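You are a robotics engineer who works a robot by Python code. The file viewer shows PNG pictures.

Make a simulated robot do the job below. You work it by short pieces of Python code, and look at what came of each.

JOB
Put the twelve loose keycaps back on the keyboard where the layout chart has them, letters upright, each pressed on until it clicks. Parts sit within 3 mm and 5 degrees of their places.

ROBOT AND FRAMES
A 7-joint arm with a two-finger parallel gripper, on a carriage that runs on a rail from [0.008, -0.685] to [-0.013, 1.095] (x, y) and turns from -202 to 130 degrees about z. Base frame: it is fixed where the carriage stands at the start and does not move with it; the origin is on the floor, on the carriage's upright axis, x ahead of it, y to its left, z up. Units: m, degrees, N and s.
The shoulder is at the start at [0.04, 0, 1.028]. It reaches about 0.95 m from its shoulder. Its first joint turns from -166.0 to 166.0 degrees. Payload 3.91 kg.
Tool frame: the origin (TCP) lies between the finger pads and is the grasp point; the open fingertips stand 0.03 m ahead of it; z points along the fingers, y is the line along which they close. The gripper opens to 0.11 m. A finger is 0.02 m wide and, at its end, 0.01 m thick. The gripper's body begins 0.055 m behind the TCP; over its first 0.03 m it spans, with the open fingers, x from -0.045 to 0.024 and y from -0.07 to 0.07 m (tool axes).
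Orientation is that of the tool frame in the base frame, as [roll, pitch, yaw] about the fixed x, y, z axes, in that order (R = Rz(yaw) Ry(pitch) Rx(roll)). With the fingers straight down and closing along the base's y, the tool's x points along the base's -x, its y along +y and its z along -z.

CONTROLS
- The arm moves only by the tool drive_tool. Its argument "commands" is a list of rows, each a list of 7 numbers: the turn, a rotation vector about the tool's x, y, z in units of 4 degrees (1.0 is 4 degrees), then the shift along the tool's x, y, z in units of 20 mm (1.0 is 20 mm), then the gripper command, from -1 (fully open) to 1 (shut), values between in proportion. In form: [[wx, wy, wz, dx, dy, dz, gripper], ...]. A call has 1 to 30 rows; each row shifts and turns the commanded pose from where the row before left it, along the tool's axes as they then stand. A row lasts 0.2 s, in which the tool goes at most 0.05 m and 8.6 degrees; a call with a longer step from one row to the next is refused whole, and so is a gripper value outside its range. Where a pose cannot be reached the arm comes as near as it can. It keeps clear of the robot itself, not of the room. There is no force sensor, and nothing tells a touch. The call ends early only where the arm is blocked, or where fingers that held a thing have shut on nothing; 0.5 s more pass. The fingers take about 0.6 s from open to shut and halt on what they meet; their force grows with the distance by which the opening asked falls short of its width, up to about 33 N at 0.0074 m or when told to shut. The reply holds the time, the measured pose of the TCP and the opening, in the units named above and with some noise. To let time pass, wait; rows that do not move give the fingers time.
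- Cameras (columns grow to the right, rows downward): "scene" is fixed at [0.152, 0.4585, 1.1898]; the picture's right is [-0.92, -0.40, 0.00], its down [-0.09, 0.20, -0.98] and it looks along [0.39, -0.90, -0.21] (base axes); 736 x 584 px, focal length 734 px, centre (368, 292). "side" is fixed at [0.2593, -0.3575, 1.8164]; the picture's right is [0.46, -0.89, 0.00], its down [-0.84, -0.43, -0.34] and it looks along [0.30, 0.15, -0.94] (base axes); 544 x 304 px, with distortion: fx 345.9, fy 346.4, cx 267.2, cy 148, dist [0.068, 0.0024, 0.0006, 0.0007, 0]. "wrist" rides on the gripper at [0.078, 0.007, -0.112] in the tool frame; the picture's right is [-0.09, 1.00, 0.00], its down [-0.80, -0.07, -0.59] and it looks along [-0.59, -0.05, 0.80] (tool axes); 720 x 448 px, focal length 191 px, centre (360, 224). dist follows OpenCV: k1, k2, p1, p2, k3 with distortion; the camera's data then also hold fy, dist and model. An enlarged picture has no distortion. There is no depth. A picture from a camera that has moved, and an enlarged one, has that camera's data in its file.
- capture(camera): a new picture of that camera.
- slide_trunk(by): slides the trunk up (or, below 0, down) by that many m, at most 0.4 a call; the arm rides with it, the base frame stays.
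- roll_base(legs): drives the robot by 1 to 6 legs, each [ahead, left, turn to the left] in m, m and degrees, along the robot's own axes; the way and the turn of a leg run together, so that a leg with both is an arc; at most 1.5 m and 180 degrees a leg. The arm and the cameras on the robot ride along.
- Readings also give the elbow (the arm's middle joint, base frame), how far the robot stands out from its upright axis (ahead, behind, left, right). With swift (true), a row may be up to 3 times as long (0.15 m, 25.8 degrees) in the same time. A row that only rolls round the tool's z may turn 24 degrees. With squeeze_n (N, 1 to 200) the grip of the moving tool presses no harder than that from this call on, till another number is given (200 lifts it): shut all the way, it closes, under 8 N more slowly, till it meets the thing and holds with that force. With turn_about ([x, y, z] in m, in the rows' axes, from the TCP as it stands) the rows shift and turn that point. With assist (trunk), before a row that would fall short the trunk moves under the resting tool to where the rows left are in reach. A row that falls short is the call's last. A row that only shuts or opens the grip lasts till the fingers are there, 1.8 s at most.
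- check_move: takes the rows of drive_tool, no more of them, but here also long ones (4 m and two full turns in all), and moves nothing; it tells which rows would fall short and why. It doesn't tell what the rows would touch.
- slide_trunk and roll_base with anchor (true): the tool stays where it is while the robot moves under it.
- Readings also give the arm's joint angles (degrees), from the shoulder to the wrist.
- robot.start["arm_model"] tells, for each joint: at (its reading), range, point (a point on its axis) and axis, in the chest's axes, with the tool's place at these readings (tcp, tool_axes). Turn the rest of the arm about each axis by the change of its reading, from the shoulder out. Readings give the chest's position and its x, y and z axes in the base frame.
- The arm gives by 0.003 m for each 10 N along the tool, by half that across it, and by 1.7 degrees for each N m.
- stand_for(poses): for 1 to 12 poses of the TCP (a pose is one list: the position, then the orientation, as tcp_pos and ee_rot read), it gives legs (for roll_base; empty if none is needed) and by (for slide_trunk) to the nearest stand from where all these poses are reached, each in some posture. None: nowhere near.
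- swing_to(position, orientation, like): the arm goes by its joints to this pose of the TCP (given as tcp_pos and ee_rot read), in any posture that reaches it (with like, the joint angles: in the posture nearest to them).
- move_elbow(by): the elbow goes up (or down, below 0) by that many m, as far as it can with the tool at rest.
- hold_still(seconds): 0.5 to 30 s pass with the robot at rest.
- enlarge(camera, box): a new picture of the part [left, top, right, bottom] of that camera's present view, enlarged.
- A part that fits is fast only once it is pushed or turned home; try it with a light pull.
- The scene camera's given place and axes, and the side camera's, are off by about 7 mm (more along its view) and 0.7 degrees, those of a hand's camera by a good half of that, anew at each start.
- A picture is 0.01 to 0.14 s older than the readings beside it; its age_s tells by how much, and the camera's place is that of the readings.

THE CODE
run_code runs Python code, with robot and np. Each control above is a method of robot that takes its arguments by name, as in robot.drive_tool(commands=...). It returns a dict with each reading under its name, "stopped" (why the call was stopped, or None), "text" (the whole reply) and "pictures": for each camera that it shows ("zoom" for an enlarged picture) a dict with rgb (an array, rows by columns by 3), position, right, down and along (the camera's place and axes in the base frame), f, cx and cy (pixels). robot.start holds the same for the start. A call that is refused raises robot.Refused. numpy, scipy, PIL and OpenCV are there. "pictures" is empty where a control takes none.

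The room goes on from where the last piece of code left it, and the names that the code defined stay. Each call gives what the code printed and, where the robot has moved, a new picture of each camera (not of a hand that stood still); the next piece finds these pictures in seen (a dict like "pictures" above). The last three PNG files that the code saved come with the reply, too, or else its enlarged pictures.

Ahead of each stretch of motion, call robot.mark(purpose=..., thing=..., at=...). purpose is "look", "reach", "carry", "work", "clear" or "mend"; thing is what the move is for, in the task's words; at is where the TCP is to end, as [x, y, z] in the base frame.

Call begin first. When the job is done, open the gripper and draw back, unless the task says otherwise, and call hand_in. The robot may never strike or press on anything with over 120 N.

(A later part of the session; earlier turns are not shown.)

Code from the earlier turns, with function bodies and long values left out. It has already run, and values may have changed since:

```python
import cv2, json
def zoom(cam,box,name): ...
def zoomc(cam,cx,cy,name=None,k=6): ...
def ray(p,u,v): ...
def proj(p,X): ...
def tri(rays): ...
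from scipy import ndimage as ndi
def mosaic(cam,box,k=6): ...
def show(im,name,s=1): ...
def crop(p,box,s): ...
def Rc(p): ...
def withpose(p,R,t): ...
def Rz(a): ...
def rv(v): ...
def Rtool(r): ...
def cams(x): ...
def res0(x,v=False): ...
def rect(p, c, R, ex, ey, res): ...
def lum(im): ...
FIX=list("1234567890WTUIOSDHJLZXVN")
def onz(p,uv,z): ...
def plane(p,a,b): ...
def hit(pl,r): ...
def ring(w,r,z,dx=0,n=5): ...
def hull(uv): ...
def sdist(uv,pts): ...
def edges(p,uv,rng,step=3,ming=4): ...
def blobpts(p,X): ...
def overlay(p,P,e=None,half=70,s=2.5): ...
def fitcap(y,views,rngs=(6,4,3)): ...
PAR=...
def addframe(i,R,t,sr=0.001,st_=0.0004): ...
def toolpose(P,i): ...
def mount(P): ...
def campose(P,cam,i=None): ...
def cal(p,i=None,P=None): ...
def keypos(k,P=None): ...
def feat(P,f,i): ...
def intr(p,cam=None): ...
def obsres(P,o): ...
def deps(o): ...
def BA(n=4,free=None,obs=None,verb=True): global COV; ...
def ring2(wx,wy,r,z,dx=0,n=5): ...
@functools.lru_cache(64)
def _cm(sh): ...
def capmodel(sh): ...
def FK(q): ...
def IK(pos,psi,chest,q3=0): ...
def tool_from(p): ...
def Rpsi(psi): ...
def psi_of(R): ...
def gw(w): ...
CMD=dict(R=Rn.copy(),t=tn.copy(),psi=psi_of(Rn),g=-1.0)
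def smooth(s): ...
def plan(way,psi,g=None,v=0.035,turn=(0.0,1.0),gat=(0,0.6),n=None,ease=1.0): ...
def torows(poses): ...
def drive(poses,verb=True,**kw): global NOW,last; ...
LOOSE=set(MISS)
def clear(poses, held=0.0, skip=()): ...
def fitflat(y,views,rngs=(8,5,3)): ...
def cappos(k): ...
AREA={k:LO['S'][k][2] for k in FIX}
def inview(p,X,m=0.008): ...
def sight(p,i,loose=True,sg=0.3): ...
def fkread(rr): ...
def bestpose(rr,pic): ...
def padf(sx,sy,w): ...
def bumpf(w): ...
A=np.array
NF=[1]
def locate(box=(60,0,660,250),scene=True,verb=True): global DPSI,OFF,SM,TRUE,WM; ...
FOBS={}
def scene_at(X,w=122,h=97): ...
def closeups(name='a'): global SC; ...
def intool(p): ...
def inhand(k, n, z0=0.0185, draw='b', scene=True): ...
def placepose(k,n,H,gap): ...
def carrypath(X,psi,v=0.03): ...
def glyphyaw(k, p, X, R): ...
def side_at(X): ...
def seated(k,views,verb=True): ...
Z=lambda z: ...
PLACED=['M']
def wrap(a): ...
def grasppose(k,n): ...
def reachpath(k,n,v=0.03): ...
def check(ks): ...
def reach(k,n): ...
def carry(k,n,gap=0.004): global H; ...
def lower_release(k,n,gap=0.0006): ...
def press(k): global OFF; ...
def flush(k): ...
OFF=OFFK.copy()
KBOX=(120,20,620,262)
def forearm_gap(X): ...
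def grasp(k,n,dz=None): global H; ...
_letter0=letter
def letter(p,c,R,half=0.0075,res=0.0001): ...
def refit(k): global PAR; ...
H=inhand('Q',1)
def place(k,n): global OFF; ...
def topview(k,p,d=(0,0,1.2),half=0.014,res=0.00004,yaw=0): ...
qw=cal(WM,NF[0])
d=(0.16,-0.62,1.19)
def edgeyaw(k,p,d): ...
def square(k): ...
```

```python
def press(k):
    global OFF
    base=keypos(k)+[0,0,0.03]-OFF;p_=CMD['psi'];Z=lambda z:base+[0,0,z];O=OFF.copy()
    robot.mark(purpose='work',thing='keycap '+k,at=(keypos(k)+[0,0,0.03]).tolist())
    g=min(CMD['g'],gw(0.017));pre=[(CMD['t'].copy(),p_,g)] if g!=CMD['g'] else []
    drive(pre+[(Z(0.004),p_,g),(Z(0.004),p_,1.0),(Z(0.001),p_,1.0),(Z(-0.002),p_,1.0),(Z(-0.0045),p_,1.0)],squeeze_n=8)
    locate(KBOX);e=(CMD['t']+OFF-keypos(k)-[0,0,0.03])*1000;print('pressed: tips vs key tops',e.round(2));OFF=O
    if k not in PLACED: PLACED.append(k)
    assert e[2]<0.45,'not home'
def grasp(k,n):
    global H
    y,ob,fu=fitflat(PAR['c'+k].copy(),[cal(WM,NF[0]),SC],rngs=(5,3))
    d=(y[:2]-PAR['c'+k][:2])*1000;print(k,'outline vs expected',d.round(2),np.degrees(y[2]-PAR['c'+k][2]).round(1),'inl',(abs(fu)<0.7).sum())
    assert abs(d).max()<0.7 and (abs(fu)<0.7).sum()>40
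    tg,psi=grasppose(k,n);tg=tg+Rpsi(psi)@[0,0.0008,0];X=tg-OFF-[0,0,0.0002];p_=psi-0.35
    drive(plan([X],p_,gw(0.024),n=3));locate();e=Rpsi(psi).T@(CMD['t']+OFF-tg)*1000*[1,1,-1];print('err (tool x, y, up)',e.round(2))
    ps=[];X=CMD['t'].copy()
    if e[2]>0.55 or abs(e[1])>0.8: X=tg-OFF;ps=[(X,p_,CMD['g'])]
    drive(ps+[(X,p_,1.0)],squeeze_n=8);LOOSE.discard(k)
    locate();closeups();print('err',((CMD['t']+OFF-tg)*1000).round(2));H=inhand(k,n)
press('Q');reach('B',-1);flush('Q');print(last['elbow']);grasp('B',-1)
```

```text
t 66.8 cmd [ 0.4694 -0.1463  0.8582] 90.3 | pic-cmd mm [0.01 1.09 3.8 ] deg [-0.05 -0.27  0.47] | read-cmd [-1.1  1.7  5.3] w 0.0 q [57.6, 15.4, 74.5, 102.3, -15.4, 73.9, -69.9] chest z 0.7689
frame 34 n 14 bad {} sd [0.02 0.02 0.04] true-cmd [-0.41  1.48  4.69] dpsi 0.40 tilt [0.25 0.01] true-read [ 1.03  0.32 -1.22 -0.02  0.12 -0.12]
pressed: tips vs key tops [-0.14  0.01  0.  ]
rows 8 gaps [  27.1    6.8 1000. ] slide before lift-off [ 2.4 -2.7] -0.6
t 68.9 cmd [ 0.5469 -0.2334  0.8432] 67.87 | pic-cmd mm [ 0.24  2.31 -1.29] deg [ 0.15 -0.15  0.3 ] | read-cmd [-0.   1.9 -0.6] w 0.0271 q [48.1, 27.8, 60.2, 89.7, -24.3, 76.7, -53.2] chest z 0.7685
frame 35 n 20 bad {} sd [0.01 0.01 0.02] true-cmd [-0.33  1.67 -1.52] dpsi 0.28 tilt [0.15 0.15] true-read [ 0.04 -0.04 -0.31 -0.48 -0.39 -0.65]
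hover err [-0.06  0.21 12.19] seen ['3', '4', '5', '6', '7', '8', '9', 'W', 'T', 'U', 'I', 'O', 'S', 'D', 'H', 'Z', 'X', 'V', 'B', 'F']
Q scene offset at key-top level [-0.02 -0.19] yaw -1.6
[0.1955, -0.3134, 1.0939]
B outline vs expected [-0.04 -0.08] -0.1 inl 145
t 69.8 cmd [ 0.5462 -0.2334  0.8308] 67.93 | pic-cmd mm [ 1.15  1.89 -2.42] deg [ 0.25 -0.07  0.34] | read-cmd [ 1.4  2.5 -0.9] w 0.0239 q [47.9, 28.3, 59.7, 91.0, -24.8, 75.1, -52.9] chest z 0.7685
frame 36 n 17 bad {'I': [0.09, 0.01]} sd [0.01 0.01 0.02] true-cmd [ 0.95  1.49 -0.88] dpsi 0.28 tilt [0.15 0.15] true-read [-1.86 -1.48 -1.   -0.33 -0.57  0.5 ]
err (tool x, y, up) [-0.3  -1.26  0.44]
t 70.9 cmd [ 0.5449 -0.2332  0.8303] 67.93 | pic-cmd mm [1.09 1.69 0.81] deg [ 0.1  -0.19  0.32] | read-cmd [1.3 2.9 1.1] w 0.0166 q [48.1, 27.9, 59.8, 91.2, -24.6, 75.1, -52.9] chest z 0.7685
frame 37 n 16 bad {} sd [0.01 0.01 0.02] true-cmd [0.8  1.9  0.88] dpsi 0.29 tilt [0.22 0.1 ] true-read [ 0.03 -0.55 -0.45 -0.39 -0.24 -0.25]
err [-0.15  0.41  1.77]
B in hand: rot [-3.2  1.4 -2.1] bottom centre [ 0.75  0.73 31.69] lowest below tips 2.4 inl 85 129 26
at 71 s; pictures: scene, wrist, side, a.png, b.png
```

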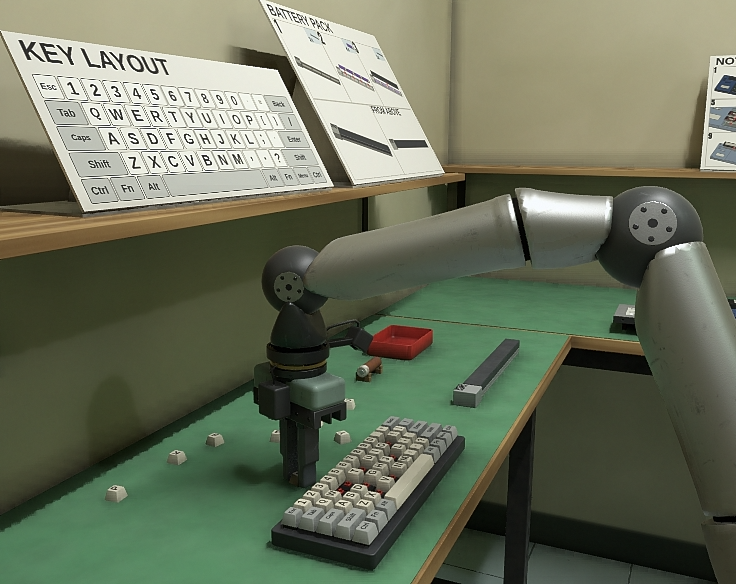

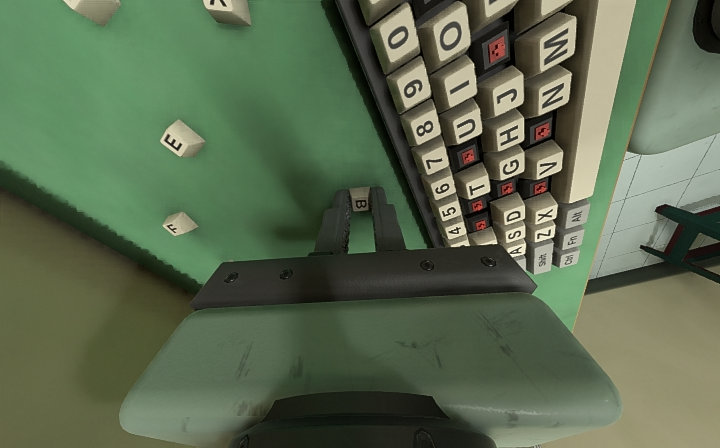

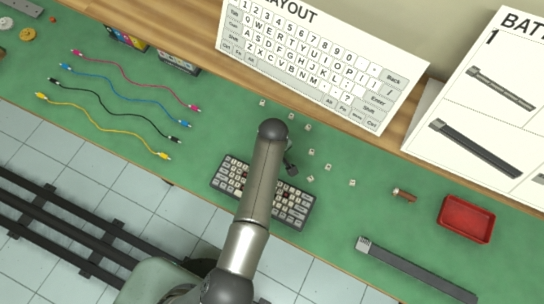

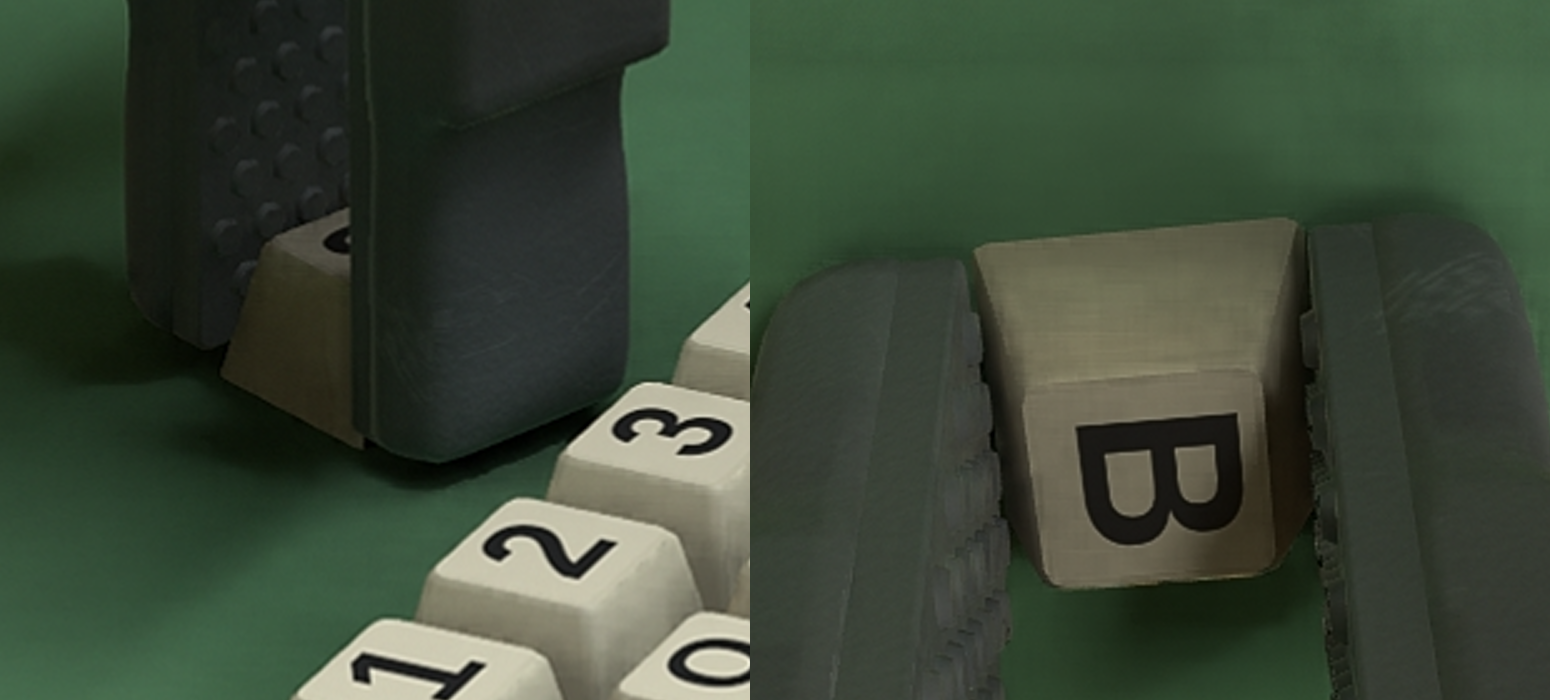

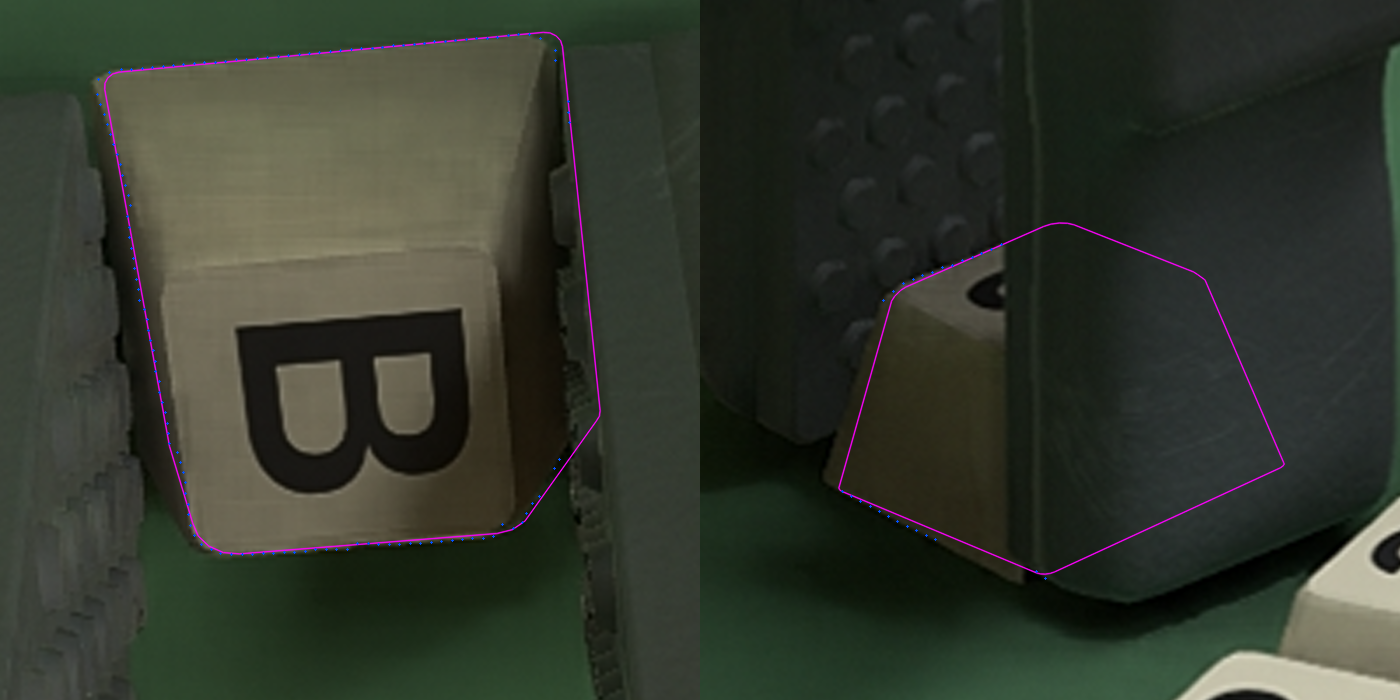

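```python
tg,psi=grasppose('B',-1)
robot.mark(purpose='reach',thing='keycap B',at=tg.tolist())
drive([(CMD['t']-[0,0,0.0023],CMD['psi'],1.0)]);locate();closeups();print('err',((CMD['t']+OFF-tg)*1000).round(2));H=inhand('B',-1)
```

```text
t 71.4 cmd [ 0.5449 -0.2332  0.828 ] 67.93 | pic-cmd mm [1.28 2.05 0.21] deg [ 0.09 -0.22  0.3 ] | read-cmd [0.5 2.9 3.1] w 0.0173 q [48.1, 28.0, 59.8, 91.4, -24.6, 74.9, -52.9] chest z 0.7685
frame 38 n 16 bad {} sd [0.01 0.01 0.02] true-cmd [0.83 2.   1.97] dpsi 0.30 tilt [0.26 0.1 ] true-read [ 0.18 -0.65  0.02 -0.07 -0.38  0.16]
err [-0.86  0.81  0.55]
B in hand: rot [1.1 1.  0.7] bottom centre [ 0.56 -0.12 30.9 ] lowest below tips 1.2 inl 66 128 47
at 71 s; pictures: scene, wrist, side, a.png, b.png
```

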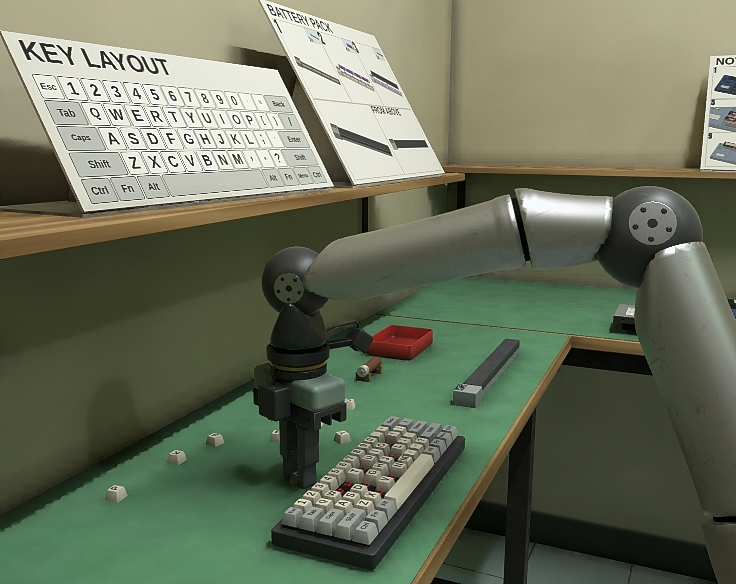

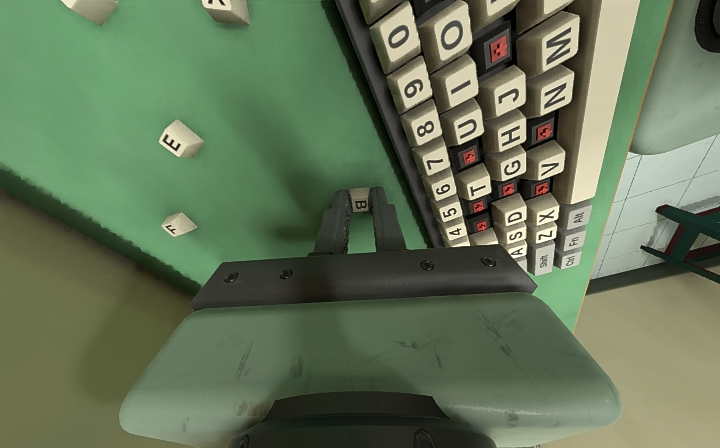

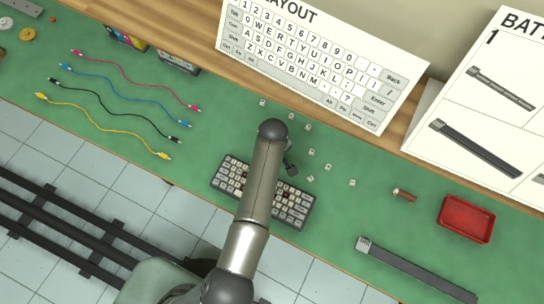

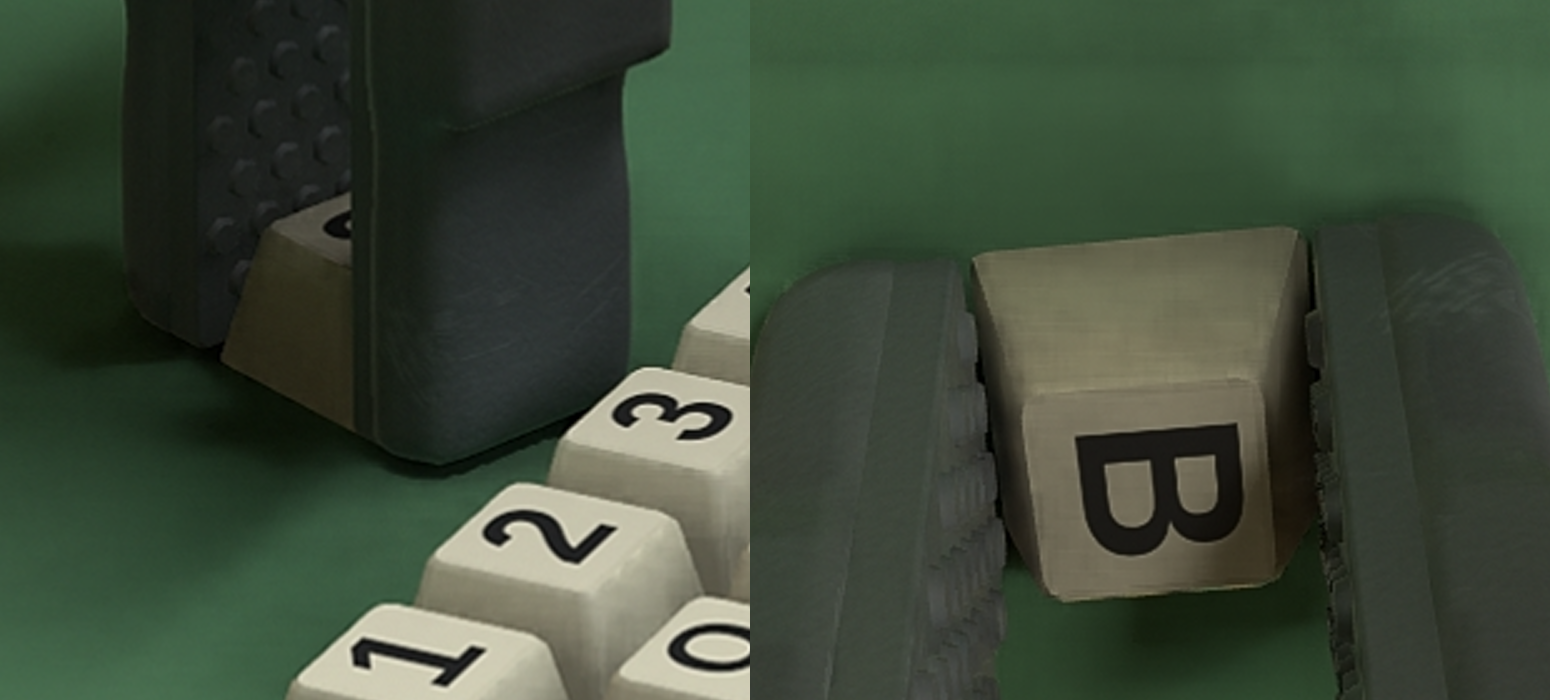

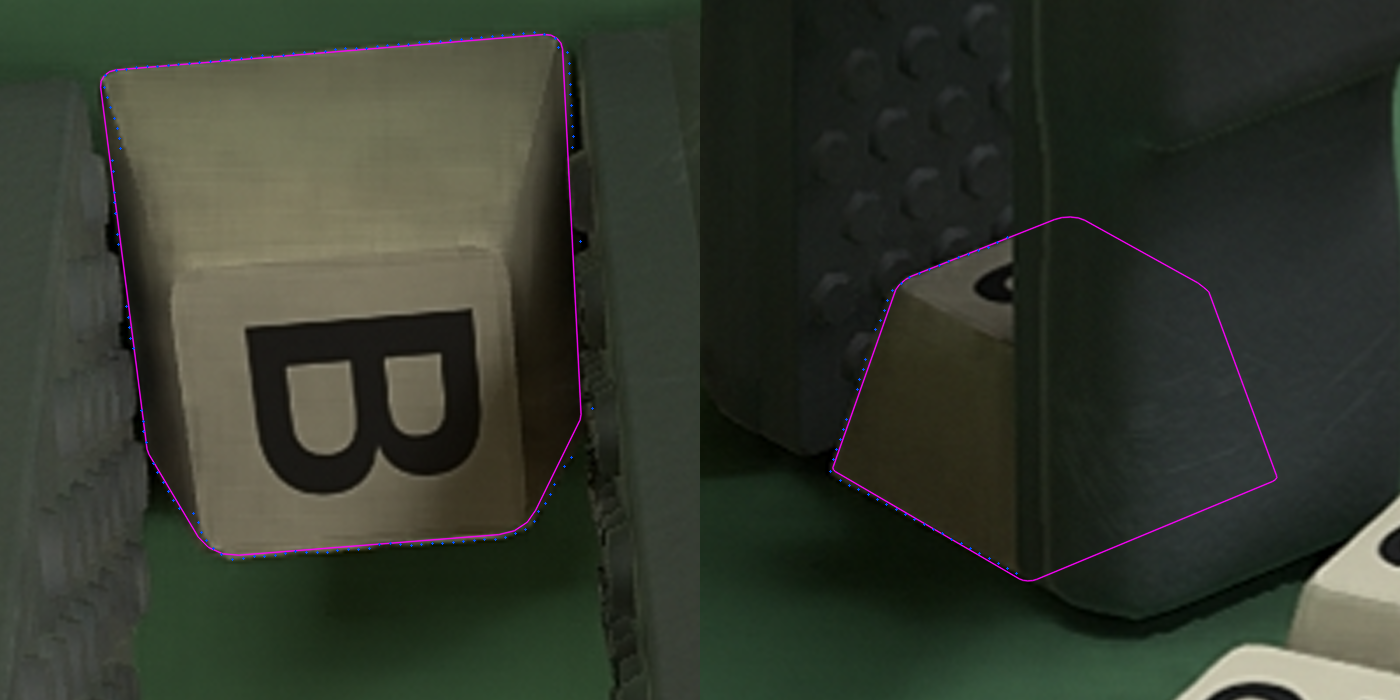

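```python
refit('B')
tg,psi=grasppose('B',-1);tg=tg+Rpsi(psi)@[0,0.001,0]
robot.mark(purpose='mend',thing='keycap B',at=tg.tolist())
X=tg-OFF;X[2]=CMD['t'][2]+0.001
drive([(X,CMD['psi'],gw(0.0235)),(X,CMD['psi'],gw(0.0235))]);locate();print('err',(Rpsi(psi).T@(CMD['t']+OFF-tg)*1000*[1,1,-1]).round(2))
drive([(X,CMD['psi'],1.0)],squeeze_n=8);locate();closeups();print('err',(Rpsi(psi).T@(CMD['t']+OFF-tg)*1000*[1,1,-1]).round(2));H=inhand('B',-1)
```

```text
B [ 0.5456 -0.2316] 157.041171253217 95
t 71.9 cmd [ 0.5439 -0.2332  0.829 ] 67.93 | pic-cmd mm [ 1.99  2.09 -1.21] deg [ 0.11 -0.29  0.3 ] | read-cmd [1.2 3.  1.7] w 0.0233 q [48.2, 27.9, 59.8, 91.5, -24.5, 74.7, -52.9] chest z 0.7685
frame 39 n 16 bad {} sd [0.01 0.01 0.02] true-cmd [1.65 2.09 0.54] dpsi 0.30 tilt [0.33 0.11] true-read [-0.02 -0.72  0.07 -0.14 -0.36  0.07]
err [-0.41 -0.71  0.13]
t 72.7 cmd [ 0.5439 -0.2332  0.829 ] 67.93 | pic-cmd mm [1.07 0.14 0.65] deg [ 0.14 -0.19  0.15] | read-cmd [0.3 1.8 0.6] w 0.0176 q [48.4, 27.8, 59.8, 91.6, -24.4, 74.7, -52.9] chest z 0.7685
frame 40 n 16 bad {} sd [0.01 0.01 0.02] true-cmd [0.75 1.38 0.51] dpsi 0.18 tilt [0.24 0.2 ] true-read [ 1.04 -0.85  0.54 -0.08  0.41 -0.29]
err [ 0.6  -0.17  0.1 ]
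B in hand: rot [10.5  1.5  0.6] bottom centre [ 0.31 -0.28 29.08] lowest below tips 0.9 inl 63 122 46
at 73 s; pictures: scene, wrist, side, a.png, b.png
```

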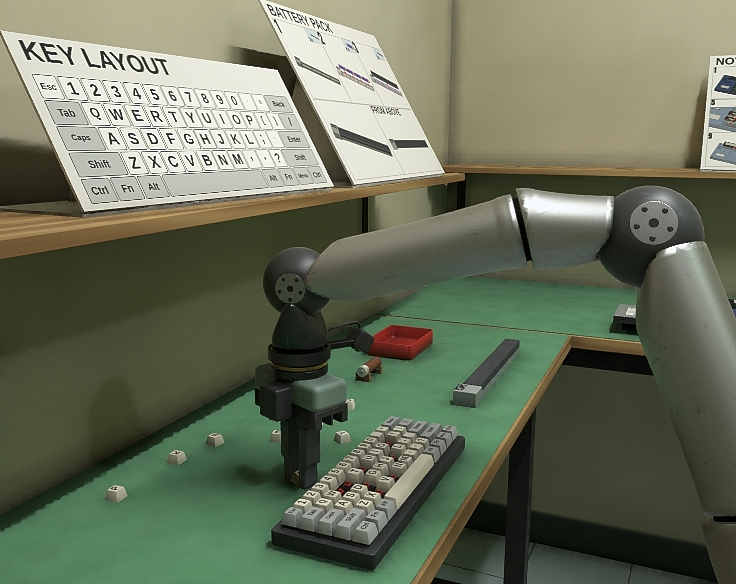

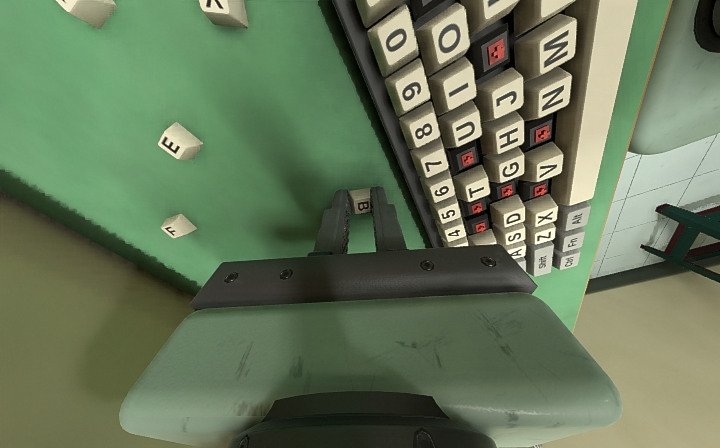

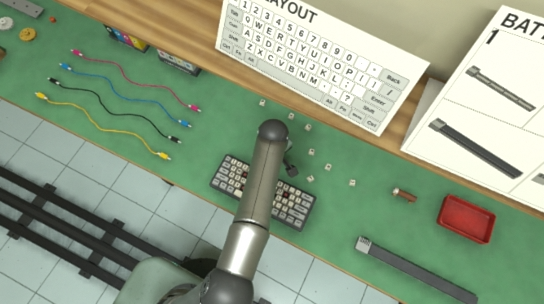

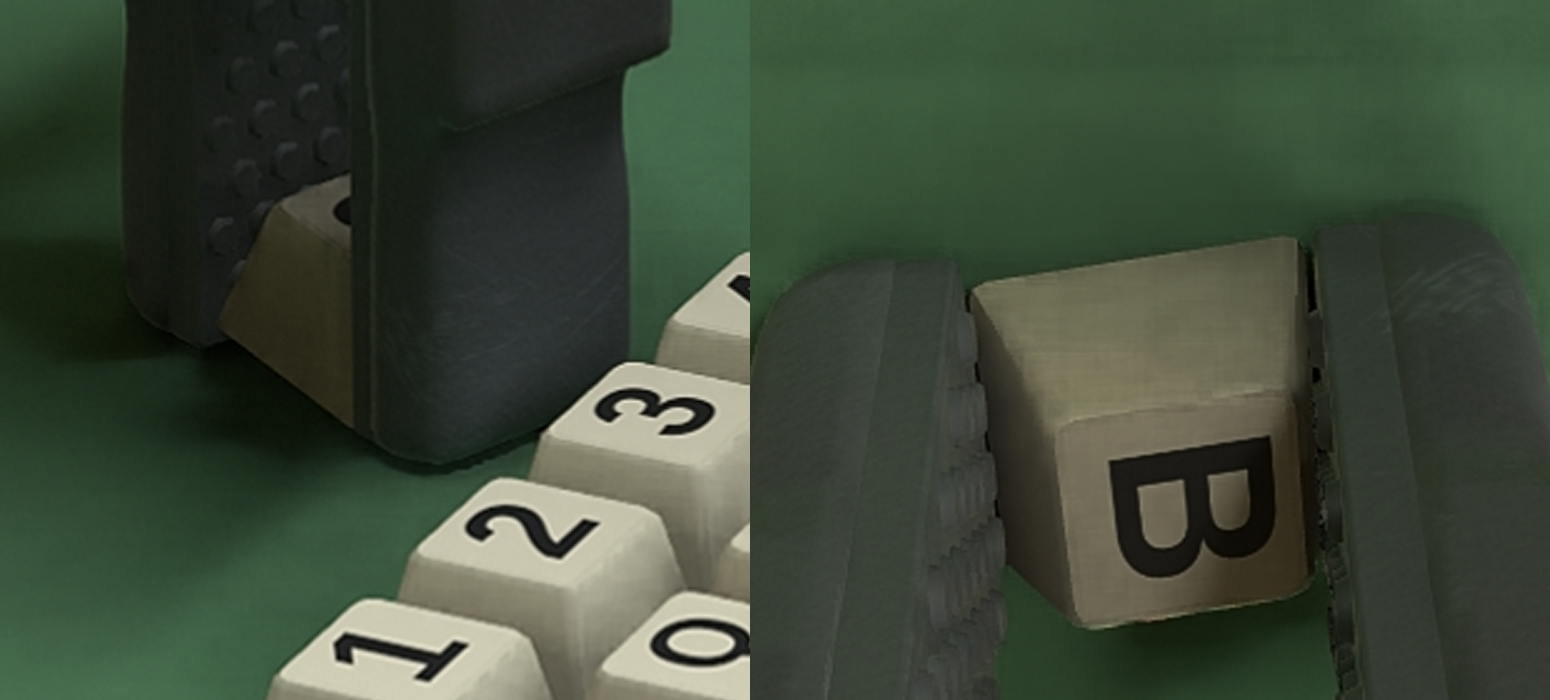

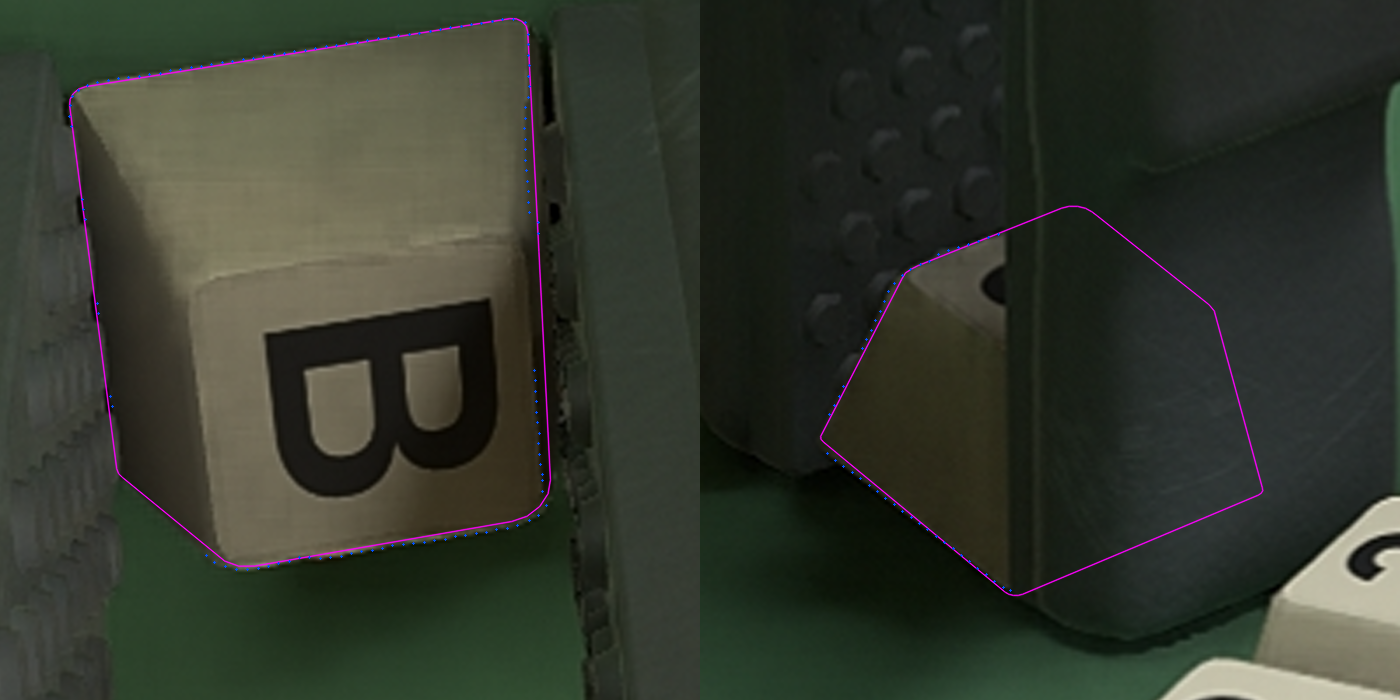

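```python
def landed(k,r):
    q=cal(WM,NF[0])
    if r is None: d=A([0,0,1.2])
    elif r[2]>1: d=r[0]
    else:
        v=keypos(k)-q['position'];d=r[0]+v/v[2]*(-0.8)
    y=edgeyaw(k,q,d);print('landed',d.round(2),'edge yaw',y);show(topview(k,q,d),'b');return y
landed('B',place('B',-1))
```

```text
rows 26 gaps [  28.5    3.2 1000. ]
t 78.3 cmd [ 0.4316 -0.2372  0.867 ] -89.59 | pic-cmd mm [-0.22  2.49 -0.43] deg [0.2  0.01 0.56] | read-cmd [-0.9  0.5  0.8] w 0.017 q [43.7, 0.1, 36.6, 107.9, 0.0, 72.0, 82.1] chest z 0.7684
frame 41 n 17 bad {} sd [0.02 0.02 0.04] true-cmd [0.11 0.86 0.16] dpsi 0.49 tilt [-0.05  0.16] true-read [-0.83  0.68 -1.21  0.6  -0.6  -0.25]
err [-0.29 -0.34  0.26]
B in hand: rot [10.9  0.5  0.1] bottom centre [ 0.41 -0.29 29.27] lowest below tips 1.0 inl 103 127 56
t 79.0 cmd [ 0.4319 -0.237   0.8633] -89.9 | pic-cmd mm [-0.79  1.69 -1.55] deg [0.2  0.09 0.35] | read-cmd [ 0.3  0.1 -0.1] w 0.017 q [43.7, 0.3, 36.6, 108.3, -0.1, 71.4, 82.7] chest z 0.7684
frame 42 n 18 bad {} sd [0.02 0.02 0.04] true-cmd [0.01 0.42 0.05] dpsi 0.31 tilt [-0.08  0.15] true-read [-0.87 -0.15 -0.71  0.22 -0.35  0.45]
err [-0.1  -0.44 -0.11]
t 79.6 cmd [ 0.4319 -0.237   0.8633] -89.9 | pic-cmd mm [-0.78  1.69 -1.55] deg [0.2  0.09 0.35] | read-cmd [ 0.2  0.1 -0.1] w 0.0211 q [43.7, 0.3, 36.6, 108.3, -0.1, 71.4, 82.7] chest z 0.7684
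frame 43 n 18 bad {} sd [0.02 0.02 0.04] true-cmd [0.   0.44 0.06] dpsi 0.31 tilt [-0.09  0.14] true-read [-0.97 -0.09 -0.61  0.24 -0.32  0.46]
B off seat mm [-0.08  0.12  1.21]  ['wrist', 'scene'] miss 0.02 yaw [-2.0, -2.8] fit [0.08, 0.05]
landed [-0.08  0.12  1.21] edge yaw -2.4
at 80 s; pictures: scene, wrist, side, a.png, b.png
```

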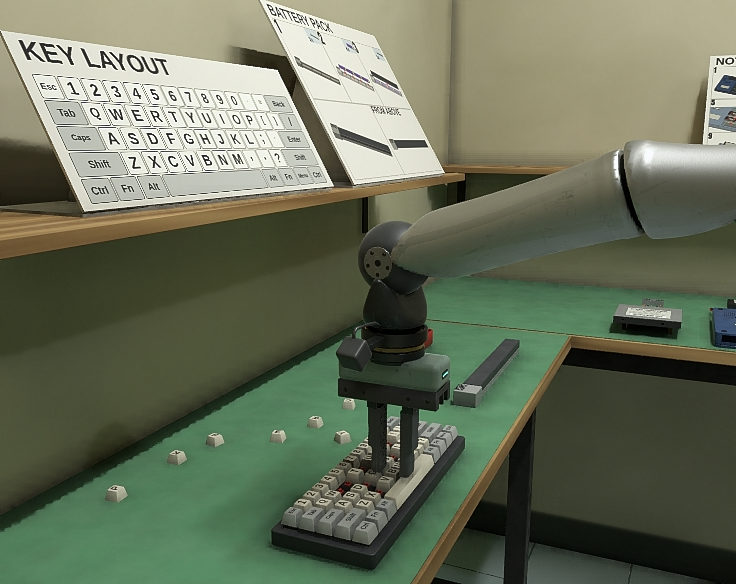

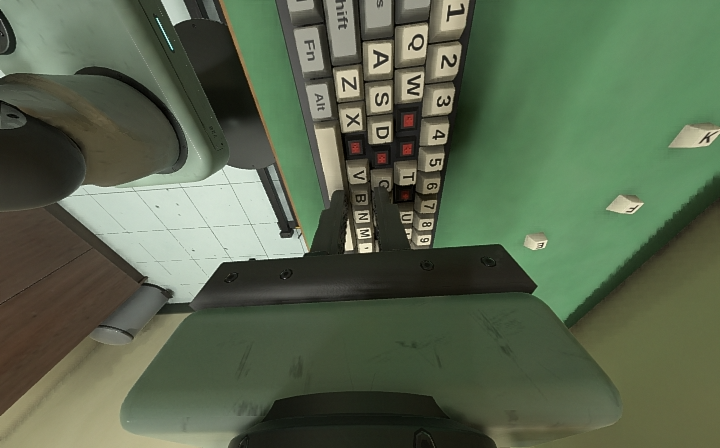

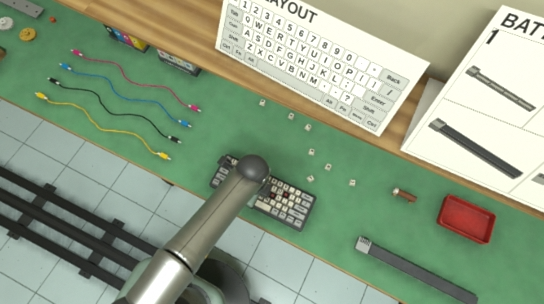

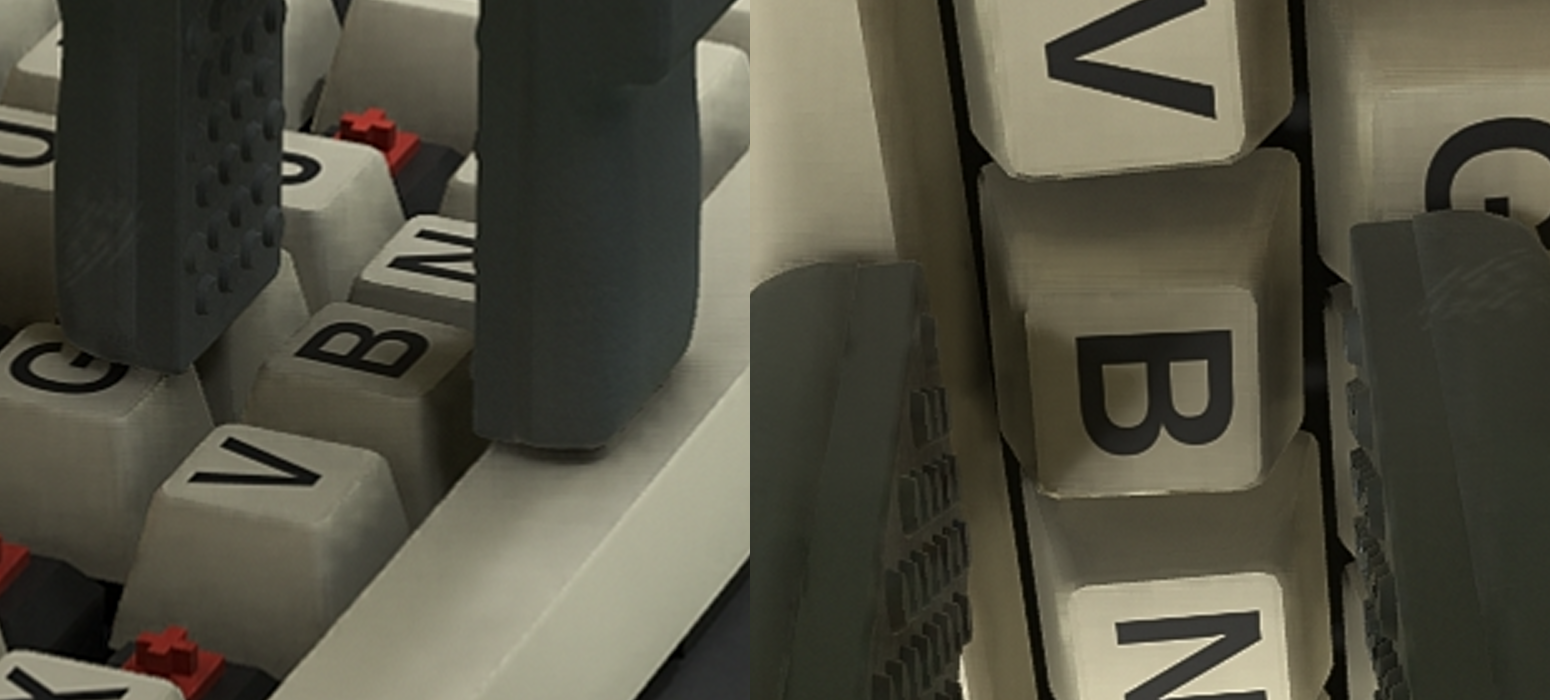

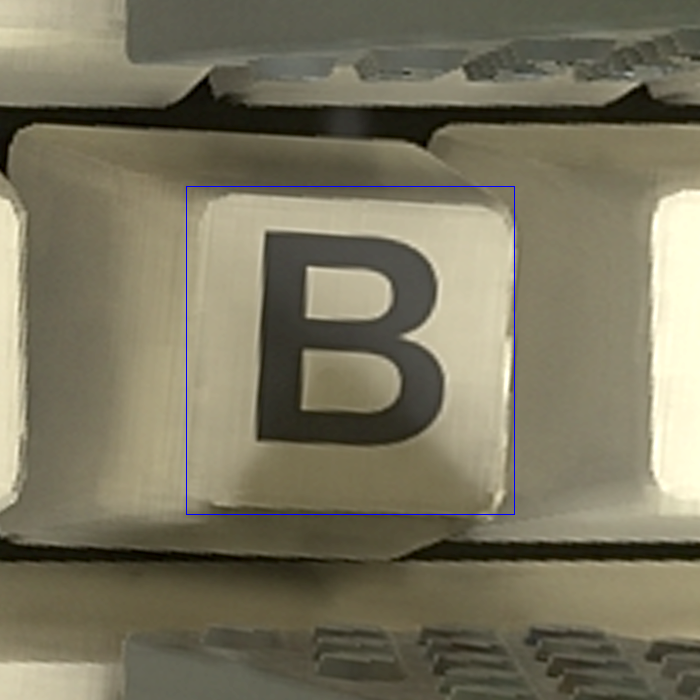

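```python
def grasp(k,n):
    global H
    y,ob,fu=fitflat(PAR['c'+k].copy(),[cal(WM,NF[0]),SC],rngs=(5,3))
    d=(y[:2]-PAR['c'+k][:2])*1000;print(k,'outline vs expected',d.round(2),np.degrees(y[2]-PAR['c'+k][2]).round(1),'inl',(abs(fu)<0.7).sum())
    assert abs(d).max()<0.7 and (abs(fu)<0.7).sum()>40
    tg,psi=grasppose(k,n);tg=tg+Rpsi(psi)@[0,0.0007,0];X=tg-OFF-[0,0,0.0011];p_=psi-0.35
    err=lambda:Rpsi(psi).T@(CMD['t']+OFF-tg)*1000*[1,1,-1]
    drive(plan([X],p_,gw(0.024),n=4));locate();e=err();print('err (tool x, y, up)',e.round(2))
    ps=[];X=CMD['t'].copy()
    if e[2]>0.25: X=X-[0,0,e[2]/1000+0.0005];ps=[(X,p_,CMD['g'])]*2
    drive(ps+[(X,p_,1.0)],squeeze_n=8);LOOSE.discard(k)
    locate();closeups();print('err',err().round(2));H=inhand(k,n)
press('B');reach('R',1);flush('B');grasp('R',1)
```

```text
t 81.8 cmd [ 0.4319 -0.2361  0.8583] -89.9 | pic-cmd mm [0.38 0.9  4.29] deg [ 0.   -0.13  0.25] | read-cmd [0.1 0.7 5.4] w 0.0011 q [43.4, 0.4, 36.6, 108.4, -0.3, 71.1, 83.0] chest z 0.7687
frame 44 n 18 bad {} sd [0.02 0.02 0.04] true-cmd [0.48 0.89 4.56] dpsi 0.29 tilt [0.05 0.06] true-read [ 1.03  1.28  0.64  0.16  0.15 -0.46]
pressed: tips vs key tops [ 0.48  0.46 -0.01]
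rows 16 gaps [10.4  6.7  7. ] slide before lift-off [ 2.1 -1.8] 0.0
t 85.4 cmd [ 0.611  -0.3915  0.8433] -89.75 | pic-cmd mm [ 0.04  3.   -2.19] deg [ 0.3  -0.    0.22] | read-cmd [0.8 3.3 0.4] w 0.027 q [38.4, 37.2, 34.3, 64.6, -19.8, 83.6, 82.1] chest z 0.7688
frame 45 n 1 bad {} sd [0.06 0.25 0.44] true-cmd [ 1.64  2.83 -0.55] dpsi 0.22 tilt [0.01 0.3 ] true-read [-0.05 -0.12  0.01  0.97 -0.37  0.15]
hover err [ 1.64  2.39 13.29] seen ['R']
B scene offset at key-top level [0.25 0.03] yaw -2.3
R outline vs expected [-0.11  0.21] 0.5 inl 138
t 86.4 cmd [ 0.6101 -0.3939  0.8289] -89.82 | pic-cmd mm [ 0.65  3.74 -0.57] deg [ 0.33 -0.17  0.38] | read-cmd [0.6 2.7 1.5] w 0.0234 q [38.9, 37.2, 33.9, 66.6, -19.8, 81.5, 82.0] chest z 0.7688
frame 46 n 1 bad {} sd [0.05 0.26 0.43] true-cmd [1.31 2.79 0.89] dpsi 0.38 tilt [0.18 0.33] true-read [-0.02 -0.04  0.    0.5  -0.29  0.15]
err (tool x, y, up) [-0.04 -0.33  0.34]
t 87.5 cmd [ 0.6101 -0.3939  0.8281] -89.82 | pic-cmd mm [-0.65  2.5   0.53] deg [0.1  0.24 0.23] | read-cmd [0.2 2.6 2.2] w 0.0172 q [38.7, 37.3, 33.8, 66.4, -19.9, 81.9, 82.1] chest z 0.7688
frame 47 n 0 bad {} sd [0.5 0.5 0.5] true-cmd [-0.19  2.51  1.68] dpsi 0.23 tilt [-0.24  0.1 ] true-read [0. 0. 0. 0. 0. 0.]
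err [-0.3  -1.84  0.29]
R in hand: rot [-10.1   0.7  -0.5] bottom centre [ 1.28  0.14 27.61] lowest below tips -0.7 inl 92 115 19
at 88 s; pictures: scene, wrist, side, a.png, b.png
```

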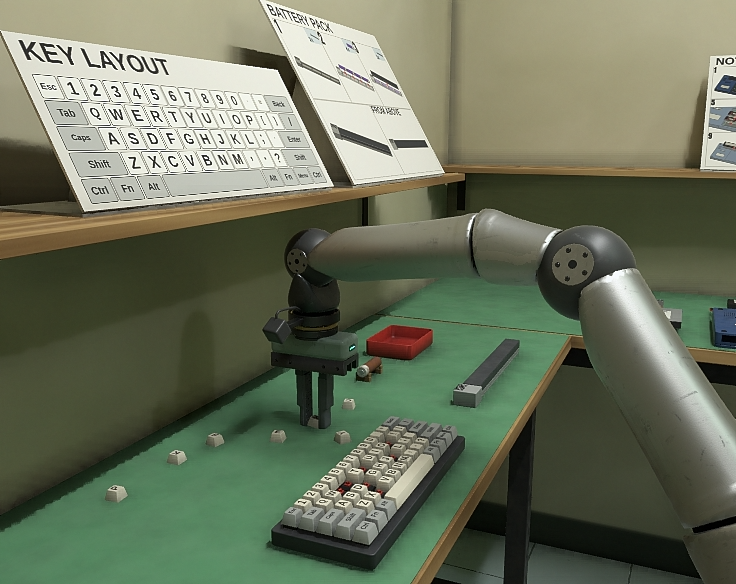

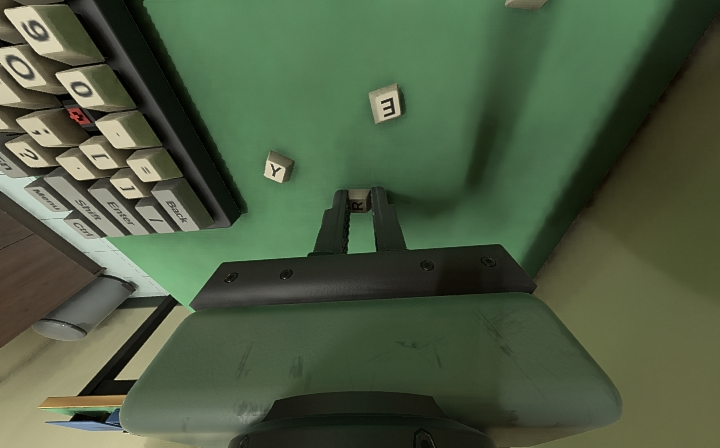

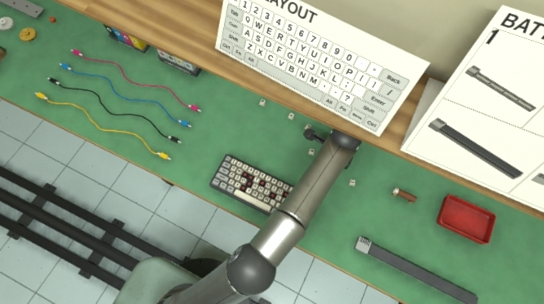

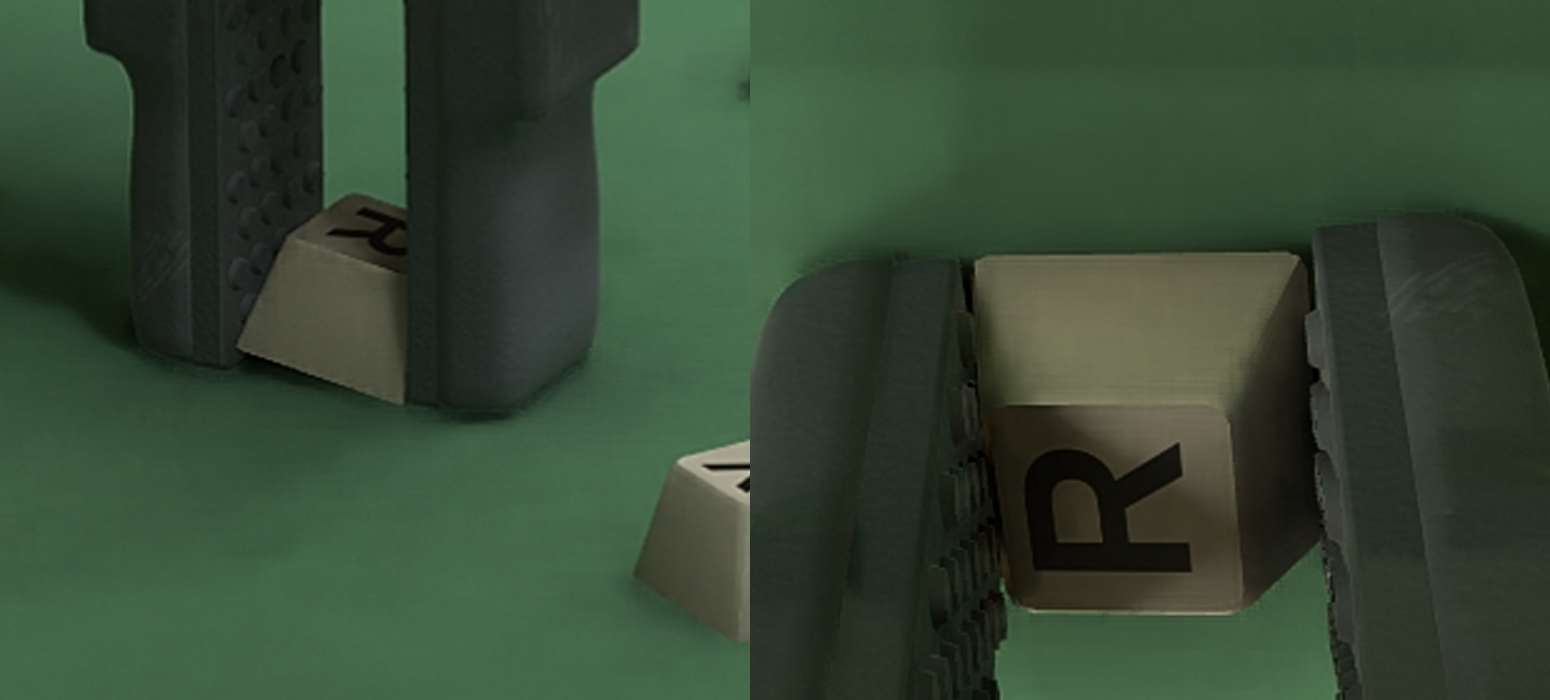

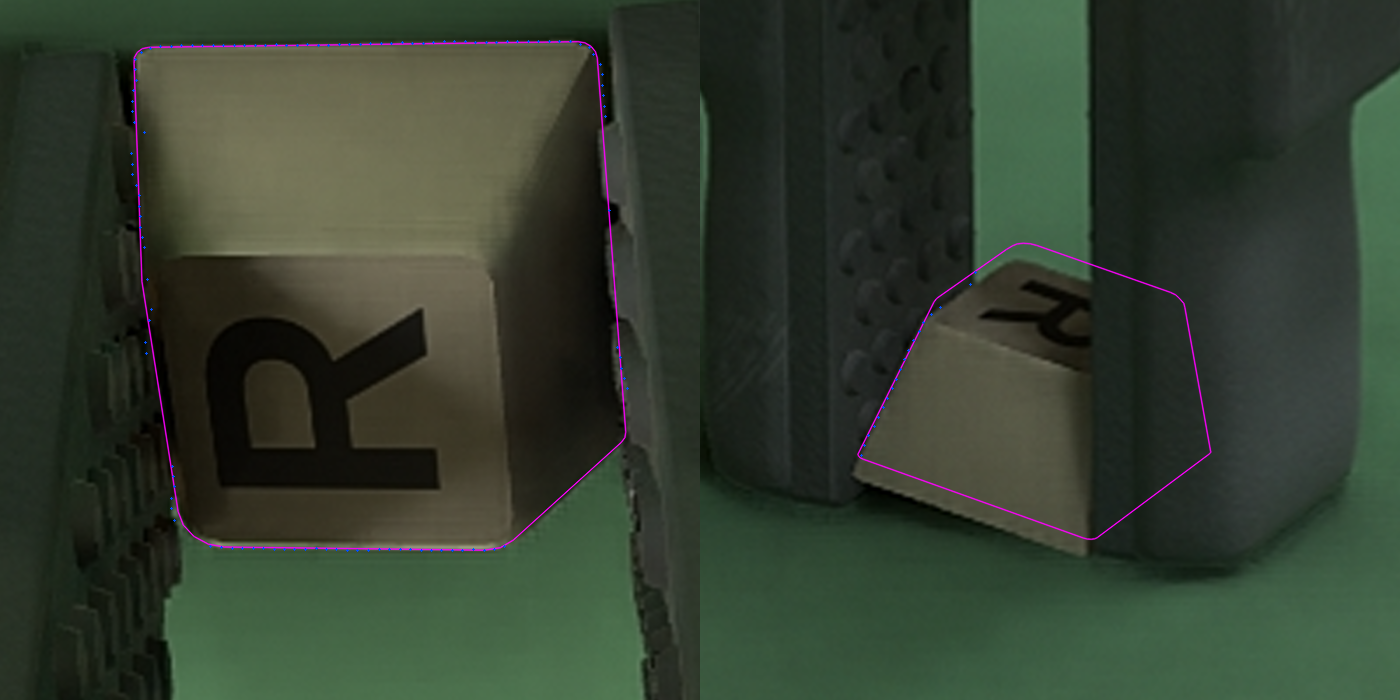

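```python
q=cal(WM,NF[0])
for k in "YE": print(k,letter(q,cappos(k),Rz(PAR['c'+k][2])),_letter0(q,cappos(k),Rz(PAR['c'+k][2])),AREA[k],PAR['l'+k])
S2=mosaic('scene',[90,385,480,580]);o,d=sight(S2,0);print({k:v for k,v in d.items() if k in LOOSE},np.abs([v for k,v in d.items() if k in FIX]).max())
```

```text
Y (array([1289.8217, 1021.9013]), array([0.0008, 0.0008, 0.    ]), np.float32(22.478216)) (array([1289.8217, 1021.9013]), array([0.0008, 0.0008, 0.    ]), np.float32(22.478216)) 19.664148 [ 0.0014 -0.0001]
E (array([1975.9151,  643.1338]), array([ 0.0005, -0.0002,  0.    ]), np.float32(34.835167)) (array([1975.9151,  643.1338]), array([ 0.0005, -0.0002,  0.    ]), np.float32(34.835167)) 30.480335 [0.0007 0.0008]
{'C': [0.02, -0.02], 'E': [0.03, -0.04], 'F': [-0.01, -0.02], 'K': [0.01, -0.01], 'P': [0.01, -0.02], 'Y': [-0.04, -0.01]} 0.05
at 88 s; pictures: 1284_zoom.png, 1285_zoom.png, 1286_zoom.png
```

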